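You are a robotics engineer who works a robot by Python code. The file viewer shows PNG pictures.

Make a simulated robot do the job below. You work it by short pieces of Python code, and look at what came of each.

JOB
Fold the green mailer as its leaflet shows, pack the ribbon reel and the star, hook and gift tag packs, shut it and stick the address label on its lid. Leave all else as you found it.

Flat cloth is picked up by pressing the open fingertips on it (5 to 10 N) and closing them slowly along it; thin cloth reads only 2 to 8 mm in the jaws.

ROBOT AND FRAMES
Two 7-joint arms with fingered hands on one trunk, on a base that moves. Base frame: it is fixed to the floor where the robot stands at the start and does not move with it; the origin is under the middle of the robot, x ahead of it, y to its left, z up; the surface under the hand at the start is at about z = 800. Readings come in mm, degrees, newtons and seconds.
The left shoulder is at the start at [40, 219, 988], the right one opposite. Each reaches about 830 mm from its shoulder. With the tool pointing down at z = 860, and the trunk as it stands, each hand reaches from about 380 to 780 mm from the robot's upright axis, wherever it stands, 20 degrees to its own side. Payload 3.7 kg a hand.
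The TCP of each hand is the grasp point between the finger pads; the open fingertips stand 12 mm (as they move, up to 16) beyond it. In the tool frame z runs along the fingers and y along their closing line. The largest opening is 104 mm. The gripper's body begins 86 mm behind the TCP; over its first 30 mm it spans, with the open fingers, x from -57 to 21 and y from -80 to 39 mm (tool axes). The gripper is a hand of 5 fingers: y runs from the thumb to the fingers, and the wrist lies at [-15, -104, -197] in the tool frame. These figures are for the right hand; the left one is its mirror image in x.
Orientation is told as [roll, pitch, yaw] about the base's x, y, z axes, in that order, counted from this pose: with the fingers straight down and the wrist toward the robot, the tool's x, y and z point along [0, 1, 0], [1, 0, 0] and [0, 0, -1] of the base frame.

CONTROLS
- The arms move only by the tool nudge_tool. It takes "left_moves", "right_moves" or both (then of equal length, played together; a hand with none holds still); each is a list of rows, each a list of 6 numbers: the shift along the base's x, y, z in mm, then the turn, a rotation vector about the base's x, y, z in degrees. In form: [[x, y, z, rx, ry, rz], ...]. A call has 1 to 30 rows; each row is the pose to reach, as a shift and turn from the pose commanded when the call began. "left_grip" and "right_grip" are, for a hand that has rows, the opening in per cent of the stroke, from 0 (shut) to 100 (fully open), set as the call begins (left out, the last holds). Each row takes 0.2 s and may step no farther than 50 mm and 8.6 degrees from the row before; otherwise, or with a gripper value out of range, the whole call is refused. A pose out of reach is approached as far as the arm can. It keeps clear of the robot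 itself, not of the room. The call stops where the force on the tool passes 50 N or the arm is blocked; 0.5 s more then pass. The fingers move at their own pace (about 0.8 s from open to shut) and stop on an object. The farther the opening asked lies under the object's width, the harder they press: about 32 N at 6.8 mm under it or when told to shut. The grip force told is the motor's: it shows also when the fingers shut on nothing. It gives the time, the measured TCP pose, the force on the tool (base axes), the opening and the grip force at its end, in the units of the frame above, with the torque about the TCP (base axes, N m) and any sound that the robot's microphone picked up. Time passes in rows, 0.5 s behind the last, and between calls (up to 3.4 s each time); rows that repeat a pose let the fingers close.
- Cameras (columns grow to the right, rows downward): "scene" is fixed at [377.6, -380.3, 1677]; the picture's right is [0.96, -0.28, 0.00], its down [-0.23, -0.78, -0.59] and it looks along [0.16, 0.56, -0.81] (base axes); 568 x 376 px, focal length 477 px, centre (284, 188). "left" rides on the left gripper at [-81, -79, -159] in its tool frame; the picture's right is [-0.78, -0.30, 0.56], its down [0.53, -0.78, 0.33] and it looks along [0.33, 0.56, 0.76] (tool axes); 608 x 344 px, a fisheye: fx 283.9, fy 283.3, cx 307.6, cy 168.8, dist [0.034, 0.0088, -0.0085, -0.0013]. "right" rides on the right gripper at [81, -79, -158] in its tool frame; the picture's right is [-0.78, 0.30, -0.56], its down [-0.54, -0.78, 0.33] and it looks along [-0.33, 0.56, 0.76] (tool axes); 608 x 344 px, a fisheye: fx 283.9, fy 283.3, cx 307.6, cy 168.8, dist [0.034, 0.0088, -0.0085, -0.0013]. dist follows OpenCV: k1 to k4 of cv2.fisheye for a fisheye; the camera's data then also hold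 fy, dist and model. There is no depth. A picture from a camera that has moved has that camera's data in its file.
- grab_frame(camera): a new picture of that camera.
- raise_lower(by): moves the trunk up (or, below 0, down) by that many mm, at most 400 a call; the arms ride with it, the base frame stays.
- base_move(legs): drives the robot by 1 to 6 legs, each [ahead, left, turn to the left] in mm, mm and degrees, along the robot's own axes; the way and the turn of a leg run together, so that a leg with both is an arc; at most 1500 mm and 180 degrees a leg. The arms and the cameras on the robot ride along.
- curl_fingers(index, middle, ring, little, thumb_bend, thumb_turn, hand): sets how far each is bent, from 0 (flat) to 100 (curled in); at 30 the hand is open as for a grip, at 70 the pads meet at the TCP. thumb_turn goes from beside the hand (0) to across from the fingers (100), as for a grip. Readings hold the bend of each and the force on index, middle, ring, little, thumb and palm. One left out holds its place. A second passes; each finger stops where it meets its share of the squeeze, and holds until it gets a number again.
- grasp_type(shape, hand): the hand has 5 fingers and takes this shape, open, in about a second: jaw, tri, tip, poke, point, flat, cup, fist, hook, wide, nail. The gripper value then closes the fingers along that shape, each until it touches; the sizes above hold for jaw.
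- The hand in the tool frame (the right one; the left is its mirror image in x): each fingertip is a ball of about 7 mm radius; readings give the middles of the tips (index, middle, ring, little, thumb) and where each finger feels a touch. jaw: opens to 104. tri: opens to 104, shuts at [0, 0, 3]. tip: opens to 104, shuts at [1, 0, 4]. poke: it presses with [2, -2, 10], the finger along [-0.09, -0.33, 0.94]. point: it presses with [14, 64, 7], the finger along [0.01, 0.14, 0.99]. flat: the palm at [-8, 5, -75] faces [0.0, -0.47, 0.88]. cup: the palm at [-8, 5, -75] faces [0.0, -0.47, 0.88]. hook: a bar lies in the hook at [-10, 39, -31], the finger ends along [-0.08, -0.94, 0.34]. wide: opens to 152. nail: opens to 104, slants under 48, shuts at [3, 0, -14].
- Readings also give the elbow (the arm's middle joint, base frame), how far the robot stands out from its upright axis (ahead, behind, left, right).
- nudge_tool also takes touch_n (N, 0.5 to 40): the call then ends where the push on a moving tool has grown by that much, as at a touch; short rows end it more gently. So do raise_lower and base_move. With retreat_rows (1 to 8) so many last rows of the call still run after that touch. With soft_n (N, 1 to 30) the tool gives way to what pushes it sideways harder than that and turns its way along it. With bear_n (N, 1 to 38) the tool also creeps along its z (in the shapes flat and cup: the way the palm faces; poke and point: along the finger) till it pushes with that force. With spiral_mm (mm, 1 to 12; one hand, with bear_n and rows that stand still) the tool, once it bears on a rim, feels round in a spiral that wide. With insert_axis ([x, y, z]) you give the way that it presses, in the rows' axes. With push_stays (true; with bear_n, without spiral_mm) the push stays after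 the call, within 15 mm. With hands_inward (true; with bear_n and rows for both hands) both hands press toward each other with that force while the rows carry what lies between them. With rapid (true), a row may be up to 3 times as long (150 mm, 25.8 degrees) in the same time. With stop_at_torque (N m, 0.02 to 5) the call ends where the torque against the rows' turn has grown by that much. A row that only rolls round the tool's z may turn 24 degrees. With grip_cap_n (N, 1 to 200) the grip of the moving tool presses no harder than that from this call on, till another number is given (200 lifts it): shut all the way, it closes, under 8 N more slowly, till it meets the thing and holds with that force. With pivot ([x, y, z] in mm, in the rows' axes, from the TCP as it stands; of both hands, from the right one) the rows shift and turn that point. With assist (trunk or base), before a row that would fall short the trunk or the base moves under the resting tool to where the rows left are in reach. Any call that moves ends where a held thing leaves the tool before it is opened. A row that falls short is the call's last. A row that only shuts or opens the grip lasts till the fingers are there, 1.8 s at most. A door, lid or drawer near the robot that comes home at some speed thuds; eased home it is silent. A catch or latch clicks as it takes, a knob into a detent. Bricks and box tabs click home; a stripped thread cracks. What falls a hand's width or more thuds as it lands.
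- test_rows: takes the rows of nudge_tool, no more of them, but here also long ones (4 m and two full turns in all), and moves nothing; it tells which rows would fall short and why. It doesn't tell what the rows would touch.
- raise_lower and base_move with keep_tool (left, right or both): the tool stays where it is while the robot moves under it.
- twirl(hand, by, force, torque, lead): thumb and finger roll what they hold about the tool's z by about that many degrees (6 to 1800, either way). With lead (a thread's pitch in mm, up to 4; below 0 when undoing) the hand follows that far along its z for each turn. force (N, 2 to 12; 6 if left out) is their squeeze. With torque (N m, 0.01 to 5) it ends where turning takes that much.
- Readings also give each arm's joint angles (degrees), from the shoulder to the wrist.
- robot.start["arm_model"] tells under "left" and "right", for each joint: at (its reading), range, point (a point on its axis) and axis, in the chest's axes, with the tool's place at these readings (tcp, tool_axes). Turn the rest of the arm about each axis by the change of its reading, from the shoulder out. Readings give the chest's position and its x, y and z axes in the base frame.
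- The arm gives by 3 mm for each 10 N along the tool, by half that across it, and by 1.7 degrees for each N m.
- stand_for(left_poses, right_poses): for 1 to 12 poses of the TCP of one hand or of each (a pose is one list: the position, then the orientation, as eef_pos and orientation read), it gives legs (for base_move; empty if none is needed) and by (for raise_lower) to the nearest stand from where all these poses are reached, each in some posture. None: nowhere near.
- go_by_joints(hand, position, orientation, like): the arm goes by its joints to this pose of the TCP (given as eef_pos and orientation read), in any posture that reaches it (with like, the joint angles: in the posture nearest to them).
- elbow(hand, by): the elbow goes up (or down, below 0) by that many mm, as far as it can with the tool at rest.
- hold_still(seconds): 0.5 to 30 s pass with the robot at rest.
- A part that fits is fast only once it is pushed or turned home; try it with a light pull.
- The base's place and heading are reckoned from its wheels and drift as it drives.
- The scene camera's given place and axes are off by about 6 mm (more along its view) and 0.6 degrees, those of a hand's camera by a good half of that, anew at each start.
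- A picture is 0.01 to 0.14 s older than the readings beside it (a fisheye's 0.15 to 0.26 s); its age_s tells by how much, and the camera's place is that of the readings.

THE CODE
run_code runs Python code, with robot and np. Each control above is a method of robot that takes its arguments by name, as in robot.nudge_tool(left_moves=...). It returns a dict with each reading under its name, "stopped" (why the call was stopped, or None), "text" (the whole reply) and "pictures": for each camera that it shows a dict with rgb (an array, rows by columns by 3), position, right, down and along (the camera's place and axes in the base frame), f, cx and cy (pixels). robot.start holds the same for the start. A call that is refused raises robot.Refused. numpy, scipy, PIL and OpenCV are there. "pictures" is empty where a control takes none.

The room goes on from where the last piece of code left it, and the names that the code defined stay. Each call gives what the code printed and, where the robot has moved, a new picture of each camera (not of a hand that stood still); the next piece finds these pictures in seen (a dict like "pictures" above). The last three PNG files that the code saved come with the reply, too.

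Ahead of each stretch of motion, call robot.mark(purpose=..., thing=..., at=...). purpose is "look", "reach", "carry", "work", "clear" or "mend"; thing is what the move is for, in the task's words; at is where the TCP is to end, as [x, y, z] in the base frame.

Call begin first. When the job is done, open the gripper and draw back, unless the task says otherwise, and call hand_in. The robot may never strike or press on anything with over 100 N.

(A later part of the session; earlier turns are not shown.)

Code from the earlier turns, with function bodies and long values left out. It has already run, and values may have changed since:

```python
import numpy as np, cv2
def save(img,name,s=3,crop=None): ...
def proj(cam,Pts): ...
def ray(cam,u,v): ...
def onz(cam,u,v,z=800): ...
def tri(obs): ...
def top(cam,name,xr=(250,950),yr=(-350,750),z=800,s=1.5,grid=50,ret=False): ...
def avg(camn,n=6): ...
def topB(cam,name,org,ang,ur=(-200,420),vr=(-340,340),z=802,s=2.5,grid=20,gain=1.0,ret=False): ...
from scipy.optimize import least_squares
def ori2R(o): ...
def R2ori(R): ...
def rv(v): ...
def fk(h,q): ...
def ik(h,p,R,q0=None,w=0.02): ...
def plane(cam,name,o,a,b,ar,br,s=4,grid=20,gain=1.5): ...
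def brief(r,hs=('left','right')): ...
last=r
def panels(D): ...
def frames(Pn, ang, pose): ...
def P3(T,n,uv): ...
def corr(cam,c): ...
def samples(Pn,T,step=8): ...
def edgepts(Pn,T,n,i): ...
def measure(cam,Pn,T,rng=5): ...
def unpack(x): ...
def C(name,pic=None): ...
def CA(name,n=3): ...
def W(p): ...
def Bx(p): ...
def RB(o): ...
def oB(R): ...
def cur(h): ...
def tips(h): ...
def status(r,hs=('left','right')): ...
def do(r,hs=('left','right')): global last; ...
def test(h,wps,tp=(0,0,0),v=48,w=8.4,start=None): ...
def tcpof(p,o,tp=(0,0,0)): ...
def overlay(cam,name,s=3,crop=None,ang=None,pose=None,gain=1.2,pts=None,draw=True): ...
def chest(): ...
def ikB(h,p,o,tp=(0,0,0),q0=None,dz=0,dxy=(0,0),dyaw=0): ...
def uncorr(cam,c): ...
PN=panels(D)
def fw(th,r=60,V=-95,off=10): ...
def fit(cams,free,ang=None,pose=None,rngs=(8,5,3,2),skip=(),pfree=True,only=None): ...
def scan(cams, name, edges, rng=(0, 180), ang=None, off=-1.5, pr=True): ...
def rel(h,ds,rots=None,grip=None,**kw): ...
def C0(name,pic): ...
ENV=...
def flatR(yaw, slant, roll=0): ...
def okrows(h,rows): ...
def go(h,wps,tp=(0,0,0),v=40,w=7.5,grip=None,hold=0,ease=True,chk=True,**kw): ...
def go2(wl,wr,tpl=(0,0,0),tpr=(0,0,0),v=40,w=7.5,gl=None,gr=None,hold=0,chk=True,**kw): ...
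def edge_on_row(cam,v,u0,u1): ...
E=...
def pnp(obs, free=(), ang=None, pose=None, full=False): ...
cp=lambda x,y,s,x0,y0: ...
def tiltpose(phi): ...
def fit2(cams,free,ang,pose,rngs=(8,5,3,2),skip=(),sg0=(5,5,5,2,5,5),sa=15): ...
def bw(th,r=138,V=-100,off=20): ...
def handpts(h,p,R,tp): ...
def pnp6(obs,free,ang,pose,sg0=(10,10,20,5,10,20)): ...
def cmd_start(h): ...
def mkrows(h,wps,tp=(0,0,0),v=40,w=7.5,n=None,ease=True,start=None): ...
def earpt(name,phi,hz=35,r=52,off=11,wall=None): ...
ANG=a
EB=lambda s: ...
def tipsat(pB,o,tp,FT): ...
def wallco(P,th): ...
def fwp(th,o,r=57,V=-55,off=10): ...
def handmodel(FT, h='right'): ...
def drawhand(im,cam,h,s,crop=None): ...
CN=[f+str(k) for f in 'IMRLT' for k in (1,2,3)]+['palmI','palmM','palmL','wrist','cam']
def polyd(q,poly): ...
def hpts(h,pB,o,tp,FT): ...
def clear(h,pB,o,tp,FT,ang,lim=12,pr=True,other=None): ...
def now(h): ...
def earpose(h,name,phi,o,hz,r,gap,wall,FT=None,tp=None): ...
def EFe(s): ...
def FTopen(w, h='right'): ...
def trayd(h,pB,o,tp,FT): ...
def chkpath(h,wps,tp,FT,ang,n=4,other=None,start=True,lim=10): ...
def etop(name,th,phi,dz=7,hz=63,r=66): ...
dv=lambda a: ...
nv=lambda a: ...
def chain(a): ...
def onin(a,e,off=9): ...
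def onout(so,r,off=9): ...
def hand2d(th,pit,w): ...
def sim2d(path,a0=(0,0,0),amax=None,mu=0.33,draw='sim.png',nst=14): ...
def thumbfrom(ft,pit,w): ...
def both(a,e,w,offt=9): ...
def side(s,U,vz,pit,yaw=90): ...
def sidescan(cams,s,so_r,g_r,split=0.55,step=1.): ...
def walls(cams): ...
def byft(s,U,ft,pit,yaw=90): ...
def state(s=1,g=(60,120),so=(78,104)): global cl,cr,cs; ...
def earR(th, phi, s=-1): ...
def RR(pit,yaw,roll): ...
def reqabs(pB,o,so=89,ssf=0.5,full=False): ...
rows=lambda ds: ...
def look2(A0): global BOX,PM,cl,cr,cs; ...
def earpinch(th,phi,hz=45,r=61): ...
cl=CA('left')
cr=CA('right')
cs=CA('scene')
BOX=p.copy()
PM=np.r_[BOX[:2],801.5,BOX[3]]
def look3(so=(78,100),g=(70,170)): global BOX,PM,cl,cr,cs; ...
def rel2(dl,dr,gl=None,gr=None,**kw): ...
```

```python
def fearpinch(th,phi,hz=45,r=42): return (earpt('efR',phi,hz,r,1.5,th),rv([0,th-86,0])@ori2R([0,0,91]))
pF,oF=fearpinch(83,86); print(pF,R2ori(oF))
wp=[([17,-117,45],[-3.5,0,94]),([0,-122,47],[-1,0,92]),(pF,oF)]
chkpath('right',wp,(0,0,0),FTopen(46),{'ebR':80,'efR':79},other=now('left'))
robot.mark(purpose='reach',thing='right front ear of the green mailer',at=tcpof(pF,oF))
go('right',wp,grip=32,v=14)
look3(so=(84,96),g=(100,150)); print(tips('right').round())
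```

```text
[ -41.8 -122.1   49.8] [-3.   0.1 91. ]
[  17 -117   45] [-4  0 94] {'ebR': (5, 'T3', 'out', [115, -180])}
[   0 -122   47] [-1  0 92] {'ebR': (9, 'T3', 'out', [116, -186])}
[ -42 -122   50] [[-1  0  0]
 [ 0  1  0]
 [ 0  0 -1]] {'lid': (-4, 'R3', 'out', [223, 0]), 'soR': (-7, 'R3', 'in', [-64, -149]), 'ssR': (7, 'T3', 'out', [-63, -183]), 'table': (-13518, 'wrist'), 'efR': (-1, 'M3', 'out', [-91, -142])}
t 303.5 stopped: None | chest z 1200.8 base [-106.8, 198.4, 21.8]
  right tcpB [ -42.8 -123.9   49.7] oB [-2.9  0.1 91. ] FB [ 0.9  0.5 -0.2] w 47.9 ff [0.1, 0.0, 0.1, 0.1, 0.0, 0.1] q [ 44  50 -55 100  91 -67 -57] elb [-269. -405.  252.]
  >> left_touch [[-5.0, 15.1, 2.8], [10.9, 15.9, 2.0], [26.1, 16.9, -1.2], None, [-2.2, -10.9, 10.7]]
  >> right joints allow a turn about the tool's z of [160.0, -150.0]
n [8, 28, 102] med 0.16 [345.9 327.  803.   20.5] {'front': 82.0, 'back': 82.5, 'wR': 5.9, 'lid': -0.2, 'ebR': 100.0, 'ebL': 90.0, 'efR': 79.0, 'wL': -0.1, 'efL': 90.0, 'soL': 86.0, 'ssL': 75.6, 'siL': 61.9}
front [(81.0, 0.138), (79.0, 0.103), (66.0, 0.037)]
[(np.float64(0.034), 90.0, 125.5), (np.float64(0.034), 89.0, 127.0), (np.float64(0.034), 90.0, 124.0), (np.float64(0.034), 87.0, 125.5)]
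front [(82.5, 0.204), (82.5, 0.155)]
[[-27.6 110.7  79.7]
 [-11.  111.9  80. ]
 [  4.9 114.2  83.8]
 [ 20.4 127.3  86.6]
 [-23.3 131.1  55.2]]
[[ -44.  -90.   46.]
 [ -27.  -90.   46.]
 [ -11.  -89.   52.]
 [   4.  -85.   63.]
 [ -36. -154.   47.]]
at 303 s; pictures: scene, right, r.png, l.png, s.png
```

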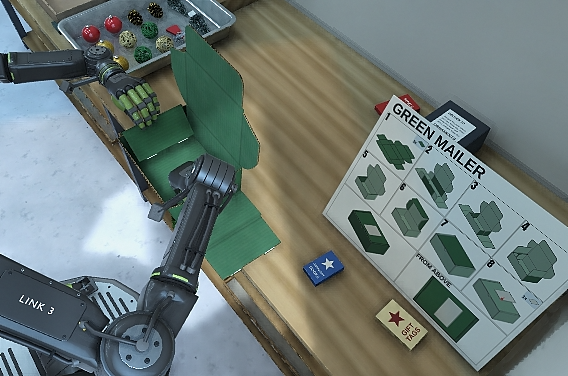

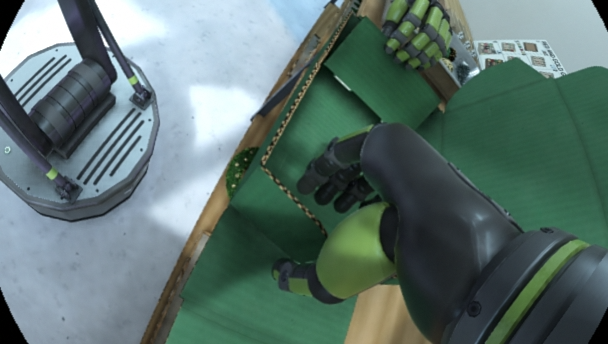

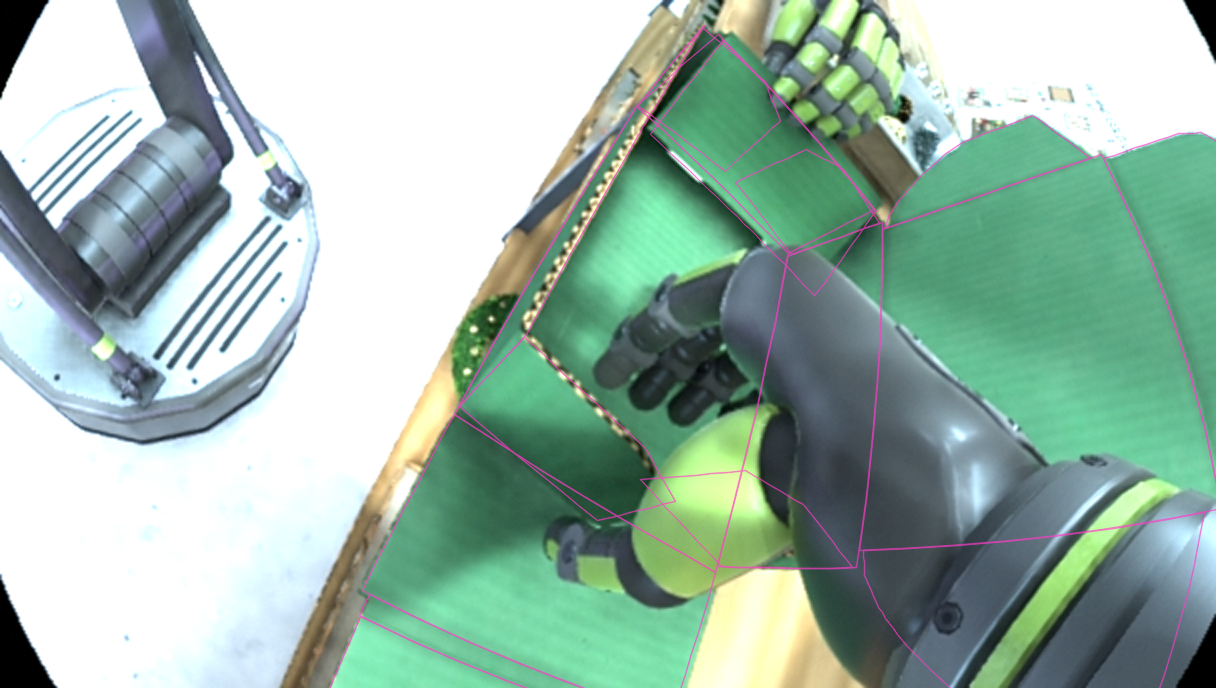

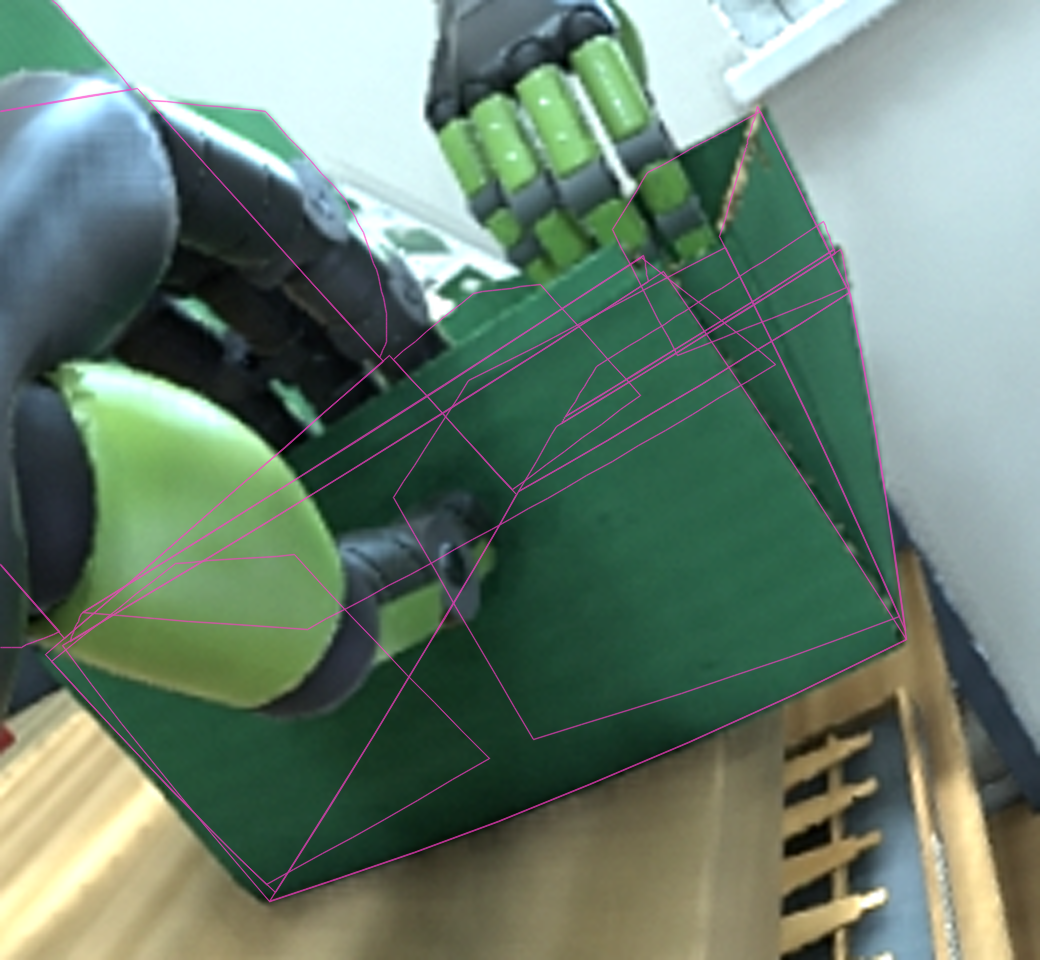

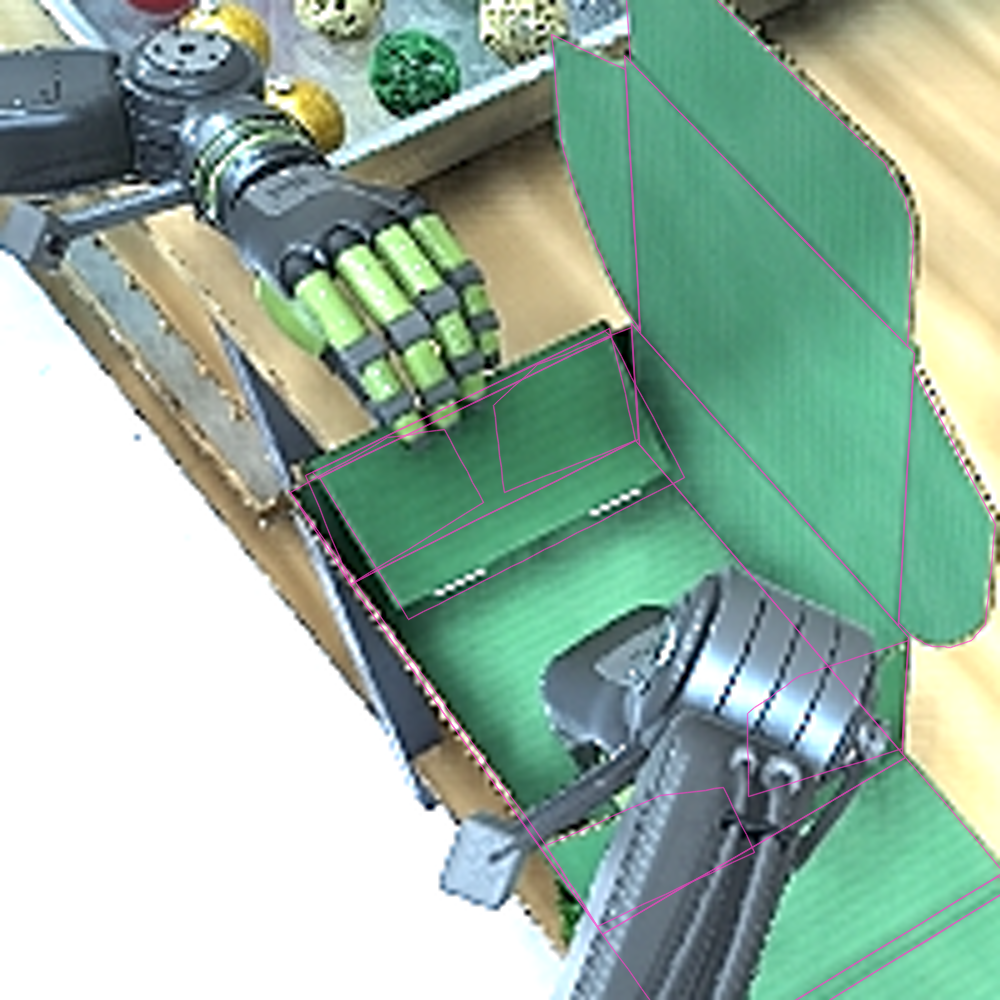

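```python
status(last)
print(last['left_fingertips'],last['left_touch'],last['left_ft_torque'])
A={**ANG,'soL':89,'ssL':60,'siL':70,'ebR':80}
tw=W(tips('left'))
overlay(cr,'r.png',s=8,gain=2.0,crop=(320,0,470,150),ang=A,pose=PM,pts=tw)
overlay(cl,'l.png',s=8,gain=2.6,crop=(260,130,420,260),ang=A,pose=PM,pts=tw)
overlay(cs,'s.png',s=10,gain=1.8,crop=(105,90,205,175),ang=A,pose=PM,pts=tw)
```

```text
t 303.5 stopped: None | chest z 1200.8 base [-106.8, 198.4, 21.8]
  left tcpB [-23.1 126.3  65.6] oB [ -0.  -53.  -87.2] FB [-1.   3.5 12.8] w 22.0 ff [7.7, 3.7, 4.2, 0.1, 13.3, 0.1] q [  28   33  -39   72  136  -69 -100] elb [-295.  426.  168.]
  right tcpB [ -37.  -121.2   49.7] oB [-2.9  0.1 92.3] FB [ 0.8  0.5 -0.2] w 47.9 ff [0.1, 0.0, 0.1, 0.1, 0.0, 0.1] q [ 44  50 -55 100  91 -67 -57] elb [-257. -407.  252.]
  >> left_touch [[-5.0, 15.1, 2.8], [10.9, 15.9, 2.0], [26.1, 16.9, -1.2], None, [-2.2, -10.9, 10.7]]
  >> right joints allow a turn about the tool's z of [160.0, -150.0]
[[-5.3, 20.5, 3.8], [11.3, 20.5, 3.3], [27.3, 22.6, -0.2], [43.4, 17.5, -11.7], [0.0, -11.2, 2.4]] [[-5.0, 15.1, 2.8], [10.9, 15.9, 2.0], [26.1, 16.9, -1.2], None, [-2.2, -10.9, 10.7]] [0.21, -0.07, -0.11]
at 303 s; pictures: r.png, l.png, s.png
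```

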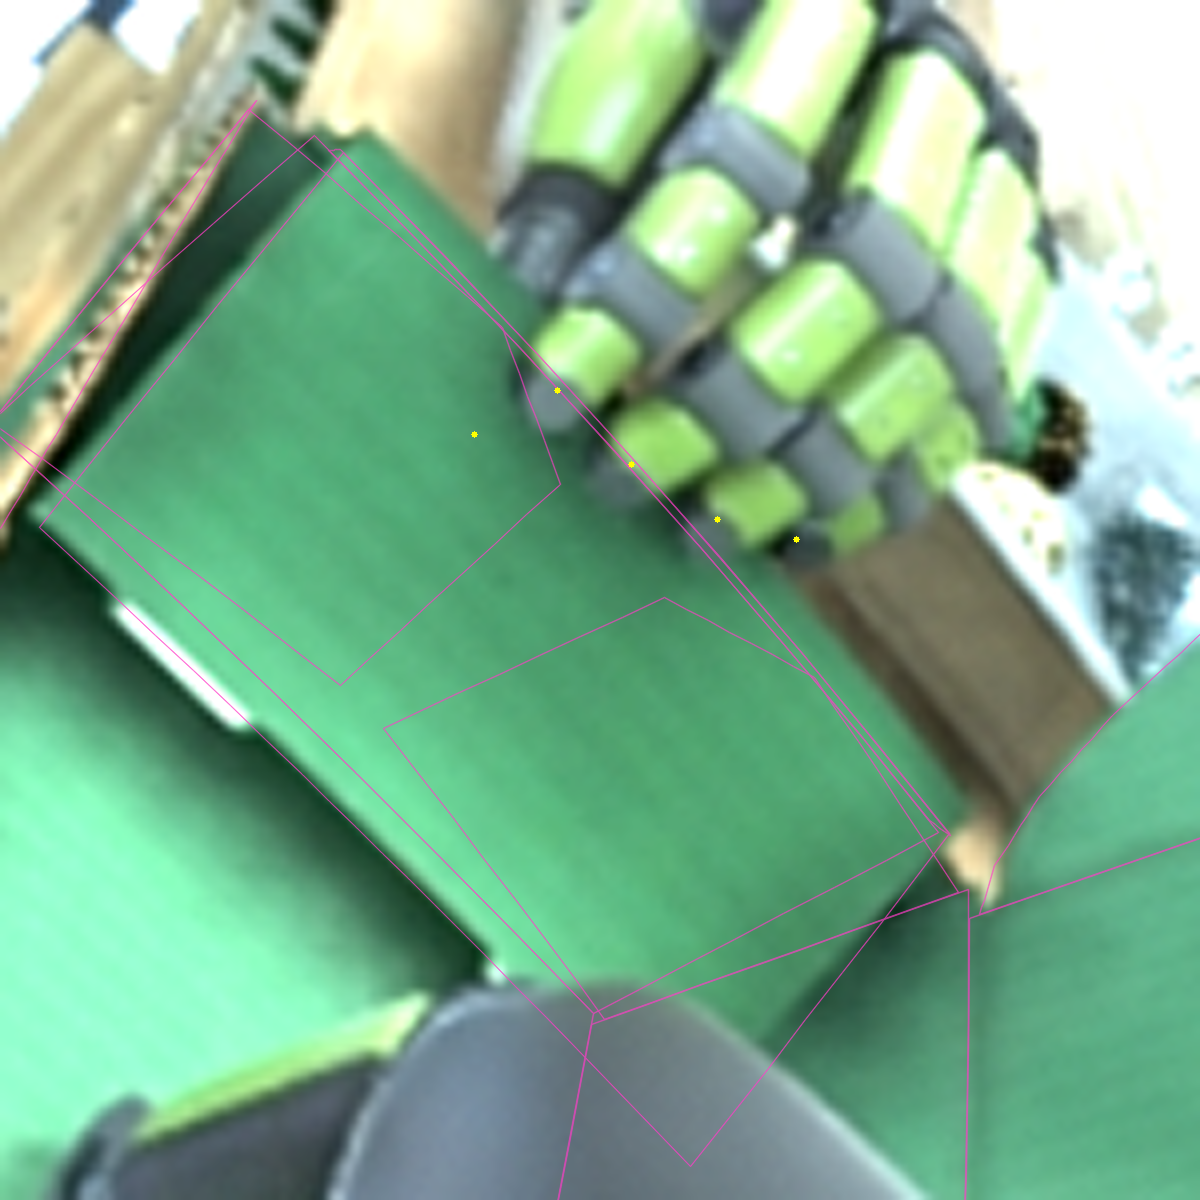

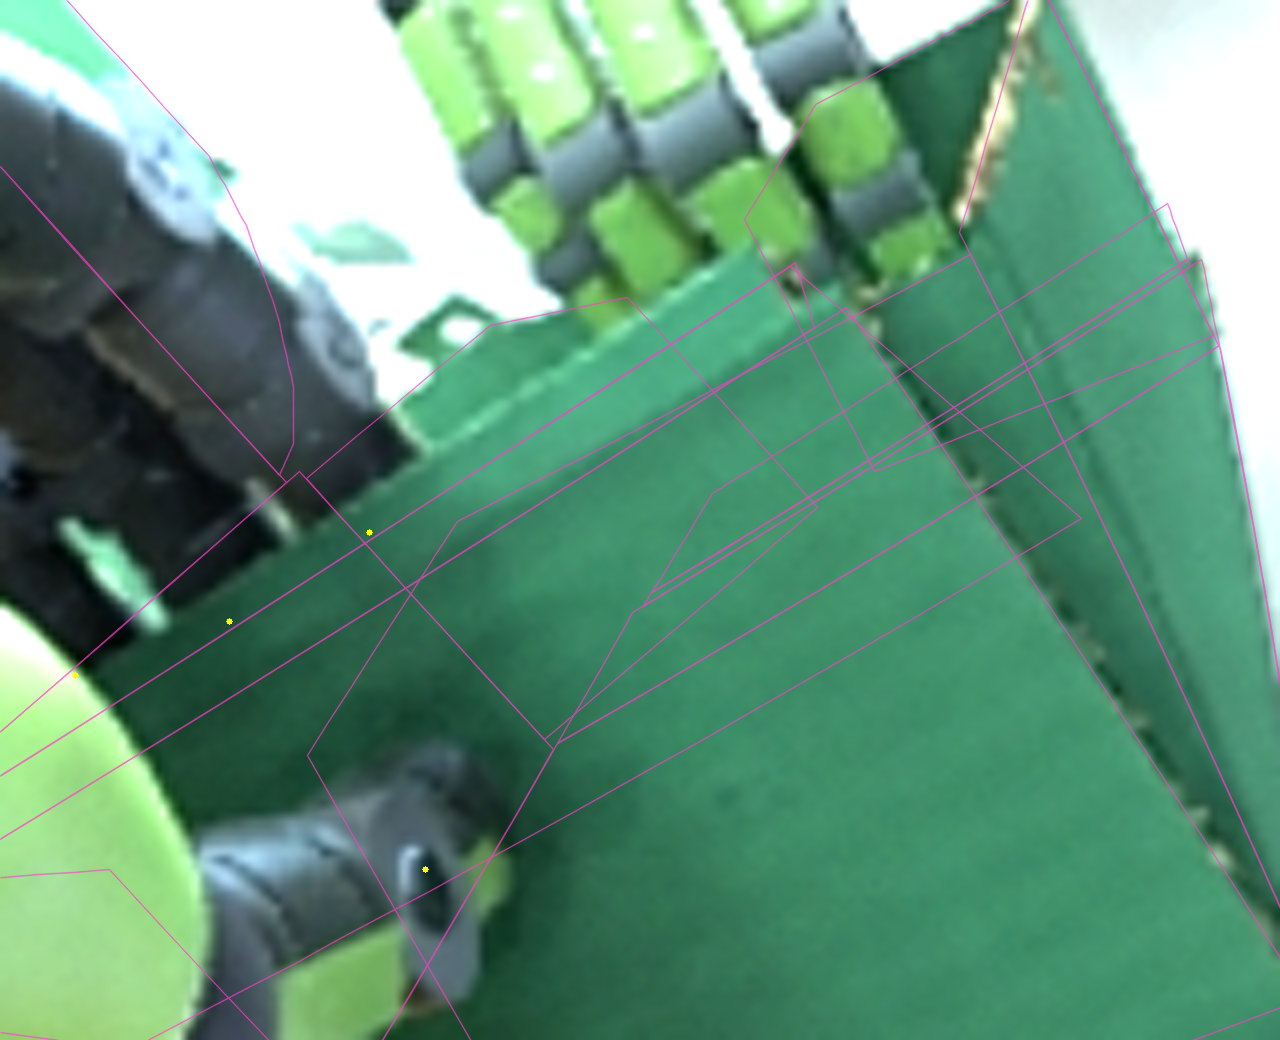

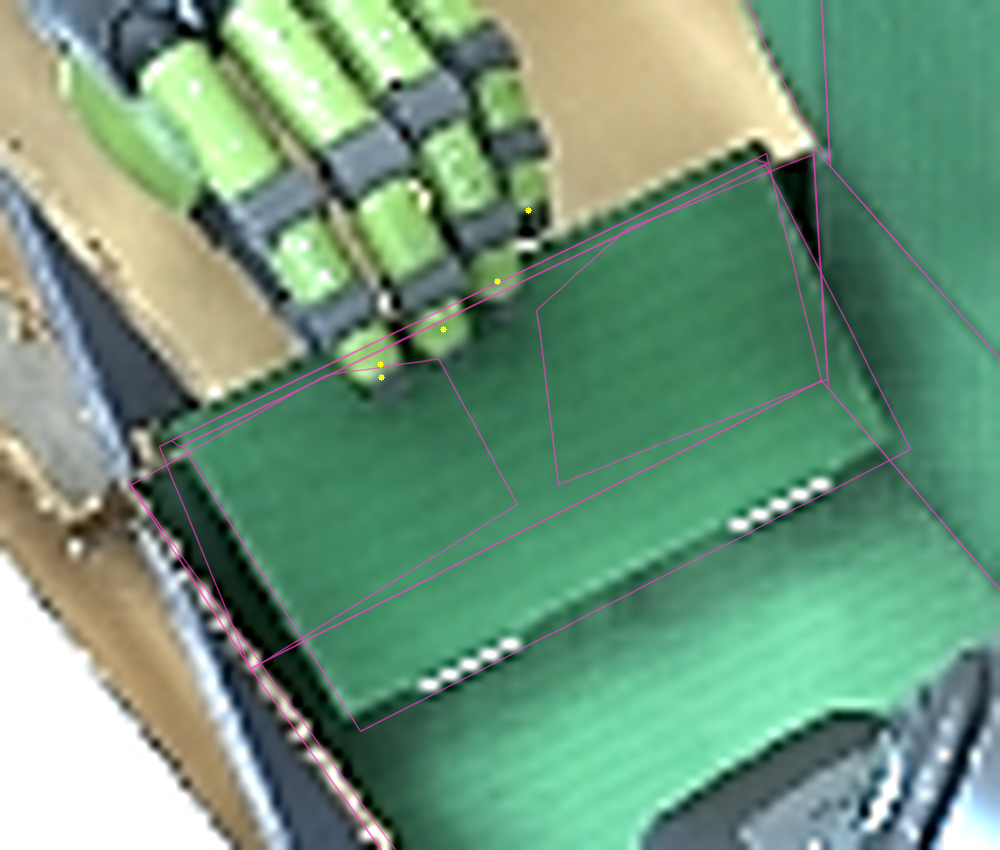

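```python
ANG.update(ebR=80,efR=79,soL=89,ssL=46,siL=85)
print(Bx(ENV['hook']),Bx(ENV['tags']),Bx(ENV['leaf']),Bx(E))
print(CN); print(handmodel(FTopen(152),'right'))
print(FTopen(152).round(1))
wp=[([-35,-130,85],[3,0,85]),([-22,-165,95],[25,0,50]),([-8,-160,68],[50,0,15]),([0,-140,50],[60,0,0])]
for wv in (100,152): chkpath('right',wp,(0,0,0),FTopen(wv),{},other=now('left'),lim=15)
test('right',wp); print(ikB('right',*wp[-1]))
print(ikB('right',[0,-98,48],[60,0,0]))
```

```text
[ 106.1 -377.1   -0. ] [ 150.2 -558.8   -0. ] [[ 187.3 -280.    -0. ]
 [ 338.1 -272.8  257. ]
 [ 195.7 -698.3   -0. ]] [[ -30.2 -106.3   -3. ]
 [ -31.9  -48.5   -3. ]
 [ -33.6   -4.7   -3. ]
 [ -35.5   31.8   -3. ]
 [ -36.5   65.1   -3. ]
 [ -38.    97.7   -3. ]
 [ -39.2   93.6   -3. ]
 [ -34.8  -39.7   -3. ]
 [ -31.1 -131.6   -3. ]
 [ -27.3 -205.1   -3. ]
 [ -25.4 -271.1   -3. ]]
['I1', 'I2', 'I3', 'M1', 'M2', 'M3', 'R1', 'R2', 'R3', 'L1', 'L2', 'L3', 'T1', 'T2', 'T3', 'palmI', 'palmM', 'palmL', 'wrist', 'cam']
[(array([ 10.,  30., -79.]), array([  8.1,  56.3, -46.3]), 9), (array([  8.1,  56.3, -46.3]), array([  6.9,  71.5, -25.2]), 8), (array([  6.9,  71.5, -25.2]), array([ 6. , 83. , -7.7]), 7), (array([-10.,  31., -81.]), array([-10.5,  62.9, -50.7]), 9), (array([-10.5,  62.9, -50.7]), array([-10.8,  76.4, -27.3]), 8), (array([-10.8,  76.4, -27.3]), array([-11. ,  83. ,  -7.3]), 7), (array([-29.,  29., -82.]), array([-28.3,  59.7, -53.3]), 9), (array([-28.3,  59.7, -53.3]), array([-27.8,  74.6, -32. ]), 8), (array([-27.8,  74.6, -32. ]), array([-27.5,  84. , -13.3]), 7), (array([-46.,  24., -88.]), array([-44.6,  57.7, -75.3]), 9), (array([-44.6,  57.7, -75.3]), array([-43.7,  71.9, -58.6]), 8), (array([-43.7,  71.9, -58.6]), array([-43. ,  78.7, -39.8]), 7), (array([  2., -30., -92.]), array([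  1. , -59.3, -53.9]), 15), (array([  1. , -59.3, -53.9]), array([  0.4, -76.3, -29.2]), 9), (array([  0.4, -76.3, -29.2]), array([  0. , -84. ,  -8.1]), 7.5), (array([  4.,  22., -88.]), array([  -5.5,  -38. , -128. ]), 19), (array([-16.,  22., -88.]), array([ -15.5,  -38. , -128. ]), 19), (array([-38.,  22., -88.]), array([ -26.5,  -38. , -128. ]), 19), (array([ -15.,  -45., -135.]), array([ -15., -104., -197.]), 36), (array([  81.,  -79., -158.]), array([  81.,  -79., -158.]), 25)]
[[  6.   83.   -7.7]
 [-11.   83.   -7.3]
 [-27.5  84.  -13.3]
 [-43.   78.7 -39.8]
 [  0.  -84.   -8.1]]
[ -35 -130   85] [ 3  0 85] {}
[ -22 -165   95] [25  0 50] {'ebR': (2, 'R3', 'out', [155, -174])}
[  -8 -160   68] [50  0 15] {'ebR': (-5, 'I3', 'out', [148, -169])}
[   0 -140   50] [60  0  0] {'ebR': (0, 'I3', 'out', [128, -147]), 'efR': (4, 'T3', 'out', [-123, -147])}
[ -35 -130   85] [ 3  0 85] {}
[ -22 -165   95] [25  0 50] {'ebR': (11, 'R3', 'in', [169, -152]), 'wR': (9, 'L2', 'in', [206, -153])}
[  -8 -160   68] [50  0 15] {'ebR': (-2, 'M3', 'out', [156, -145]), 'wR': (1, 'L2', 'in', [193, -168])}
[   0 -140   50] [60  0  0] {'ebR': (11, 'I3', 'out', [150, -133]), 'wR': (14, 'I3', 'in', [150, -142])}
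every row is in reach
right fingertips at the last pose, as now bent (base frame): [[421.0, 215.0, 856.0], [424.0, 207.0, 841.0], [429.0, 196.0, 830.0], [438.0, 180.0, 822.0], [363.0, 189.0, 852.0]]
q [ 20  60 -48  96 129 -17  -8] err 0.0 elbow [-347. -445.  242.] wrist [-104. -318.  136.]
q [ 31  59 -64  99 128  -8  -3] err 0.0 elbow [-319. -439.  249.] wrist [-104. -276.  134.]
at 303 s; pictures: scene
```

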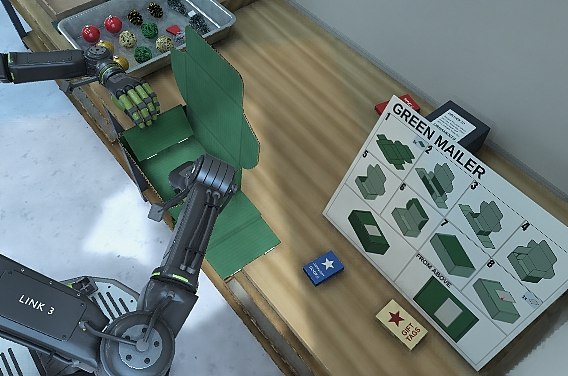

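```python
wp=[([-38,-132,85],[3,0,85]),([-32,-172,98],[25,0,50]),([-18,-170,70],[50,0,15]),([-4,-150,50],[60,0,0])]
chkpath('right',wp,(0,0,0),FTopen(152),{},other=now('left'),lim=15)
robot.mark(purpose='reach',thing='front and back wall of the green mailer',at=tcpof(*wp[-1]))
go('right',wp,grip=100,v=40,w=8)
print(last['right_fingertips'],last['right_bend'])
do(robot.curl_fingers(index=2,middle=2,ring=2,little=2,thumb_bend=0,thumb_turn=100,hand='right'))
print(last['right_fingertips'],last['right_bend']); print(tips('right').round(1))
cl=CA('left'); cr=CA('right'); cs=CA('scene')
p=walls([cl,cr,cs]); print(p)
overlay(cr,'r.png',s=2,gain=1.8,pose=PM,pts=W(tips('right')))
overlay(cs,'s.png',s=4,gain=1.6,crop=(60,60,320,320),pose=PM,pts=W(tips('right')))
```

```text
[ -38 -132   85] [ 3  0 85] {}
[ -32 -172   98] [25  0 50] {'ebR': (13, 'R3', 'out', [171, -164])}
[ -18 -170   70] [50  0 15] {'ebR': (5, 'M3', 'out', [157, -157]), 'wR': (12, 'L2', 'in', [194, -177])}
[  -4 -150   50] [60  0  0] {}
t 307.0 stopped: None | chest z 1199.8 base [-106.8, 198.4, 21.8]
  right tcpB [  -4.4 -148.9   50.2] oB [59.7 -0.1 -0.3] FB [ 0.2 -0.2  1. ] w 151.0 ff [0.0, 0.0, 0.1, 0.1, 0.0, 0.0] q [ 14  60 -41  97 123 -20  -4] elb [-362. -444.  234.]
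  >> left_touch [[-2.8, 15.2, 2.3], [10.5, 15.7, 1.9], [27.5, 16.4, -2.7], None, [3.1, -8.2, 8.0]]
  >> right joints allow a turn about the tool's z of [0.0, -110.0]
[[5.7, 81.8, -13.5], [-10.8, 82.4, -12.2], [-27.2, 82.9, -17.5], [-44.6, 74.5, -34.0], [-0.8, -84.2, -14.6]] [14.0, 16.0, 13.0, 2.0, 0.0, 100.0]
t 309.0 stopped: None | chest z 1199.8 base [-106.8, 198.4, 21.8]
  left tcpB [-22.9 126.2  66.6] oB [  0.3 -52.8 -87.1] FB [ 0.5  3.2 13. ] w 19.1 ff [17.7, 7.9, 5.8, 0.1, 23.2, 0.1] q [  28   33  -39   73  136  -68 -100] elb [-295.  426.  168.]
  right tcpB [  -4.2 -148.8   50.2] oB [59.7  0.   0.1] FB [-0.5 -0.  -0.2] w 157.5 ff [0.0, 0.0, 0.1, 0.1, 0.0, 0.0] q [ 14  60 -41  97 123 -20  -4] elb [-360. -443.  235.]
  >> left_mean force [-1.8, 1.75, 12.3]
  >> left_touch [[-6.5, 15.0, 2.4], [11.1, 15.1, 2.3], [27.5, 14.7, -2.4], None, [3.1, -8.1, 8.0]]
  >> right_mean force [-0.01, 0.11, 0.0]
[[10.5, 94.3, -22.2], [-10.8, 102.6, -15.1], [-31.9, 94.8, -22.0], [-53.1, 75.3, -35.8], [2.6, -77.5, -7.0]] [2.0, 3.0, 2.0, 0.0, 2.0, 95.0]
[[  90.1 -162.5   70.5]
 [  98.4 -167.1   48.5]
 [  90.7 -183.7   33.8]
 [  71.2 -206.4   22.4]
 [ -81.7 -153.8   56. ]]
n [6, 34, 85] med 0.39 [355.  338.3 803.   23.3] {'front': 82.5, 'back': 84.4, 'wR': 5.9, 'lid': -0.2, 'ebR': 80.0, 'ebL': 90.0, 'efR': 79.0, 'wL': -0.1, 'efL': 90.0, 'soL': 89.0, 'ssL': 46.0, 'siL': 85.0}
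front [(88.5, 0.052), (88.5, 0.029), (67.0, 0.037)]
[355.  338.3 803.   23.3]
at 309 s; pictures: scene, right, r.png, s.png
```

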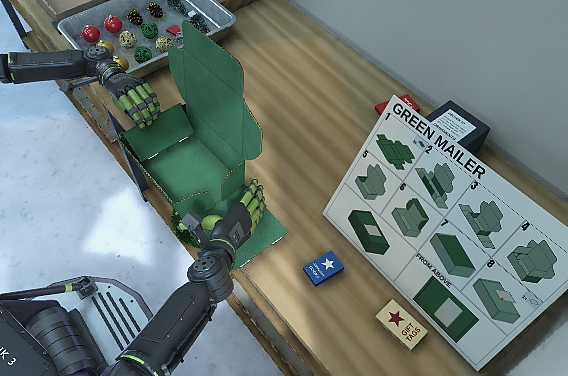

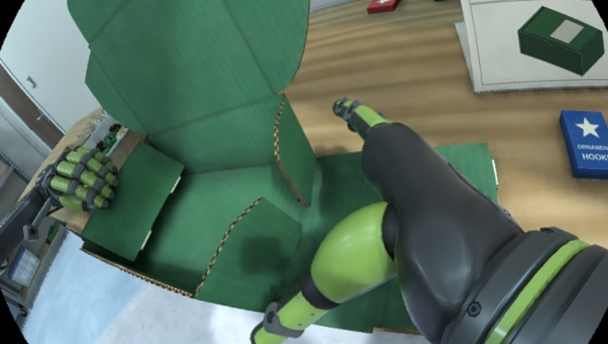

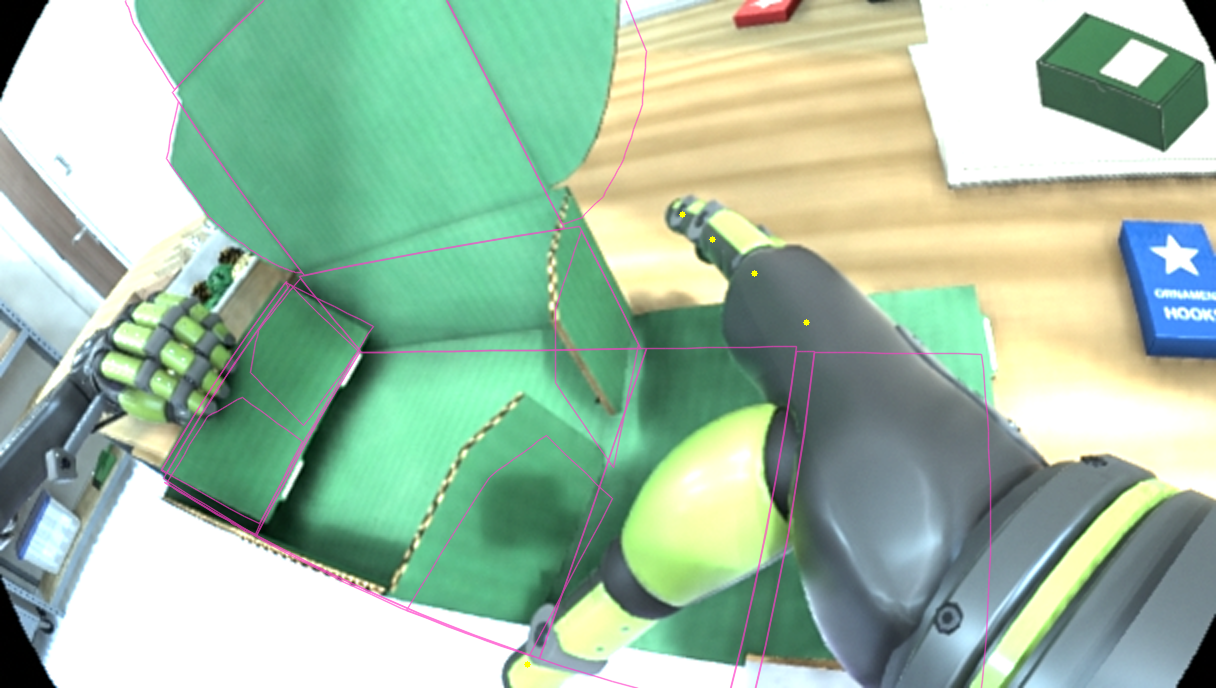

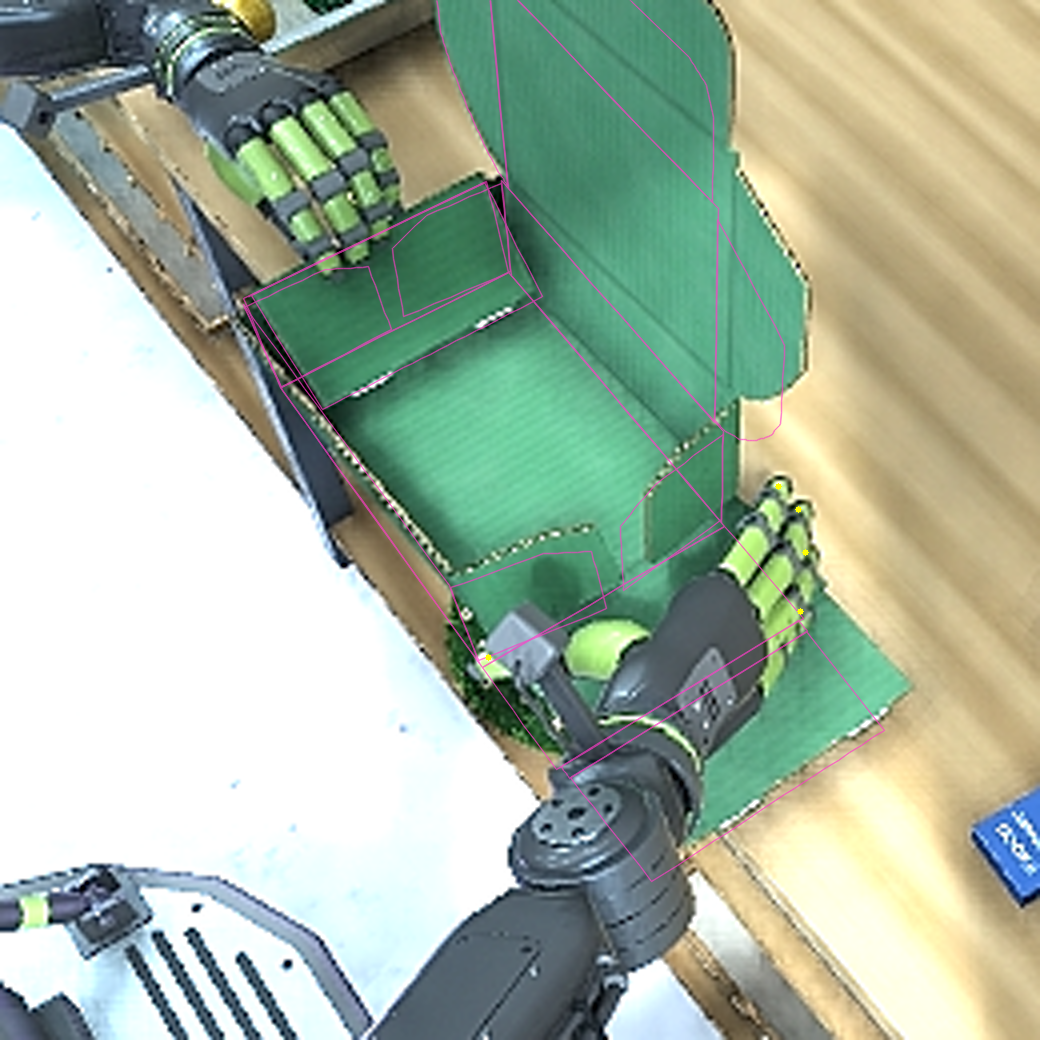

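```python
def fit6(cams,free,ang=None,pose=None,rngs=(12,8,5,3,2),skip=(),sg6=(10,10,10,5,5,5)):
    ang=dict(ANG if ang is None else ang); pose=np.r_[BOX,0,0] if pose is None else np.array(pose,float)
    z0=np.r_[pose,[ang.get(k,0) for k in free]]; z=z0.copy(); sg=np.r_[sg6,np.full(len(free),20.)]
    def un(z):
        a=dict(ang); a.update(zip(free,z[6:])); return a,z[:6]
    for rng in rngs:
        a,p=un(z); T=frames(PN,a,p)
        OB=[[o for o in measure(c,PN,T,rng) if o[0] not in skip] for c in cams]
        def res(z):
            a,p=un(z); T=frames(PN,a,p); out=[(z-z0)/sg]
            for c,ob in zip(cams,OB):
                cache={}
                for o in ob:
                    if o[:2] not in cache: cache[o[:2]]=proj(c,edgepts(PN,T,o[0],o[1])[0])
                out.append([(cache[o[:2]][o[2]]-o[3])@o[4]/0.7 for o in ob])
            return np.concatenate(out)
        s=least_squares(res,z,loss='cauchy'); z=s.x
    a,p=un(z); print('n',[len(o) for o in OB],'med',round(float(np.median(abs(s.fun))*.7),2),p,{k:round(float(a[k]),1) for k in free})
    return a,p
ANG['front']=83
a6,p6=fit6([cl,cr,cs],['back','front','efR','ebR','wR'],pose=np.r_[p,0,0],skip=('ebL','efL','siL','ssL','soL'))
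overlay(cr,'r.png',s=2,gain=1.8,pose=p6,ang=a6)
overlay(cl,'l.png',s=2,gain=1.8,pose=p6,ang=a6)
overlay(cs,'s.png',s=4,gain=1.6,crop=(60,10,320,320),pose=p6,ang=a6)
```

```text
n [13, 55, 99] med 0.16 [352.7 329.1 804.   23.4  -2.6  -2.8] {'back': 79.6, 'front': 93.0, 'efR': 79.0, 'ebR': 80.0, 'wR': 5.8}
at 309 s; pictures: r.png, l.png, s.png
```

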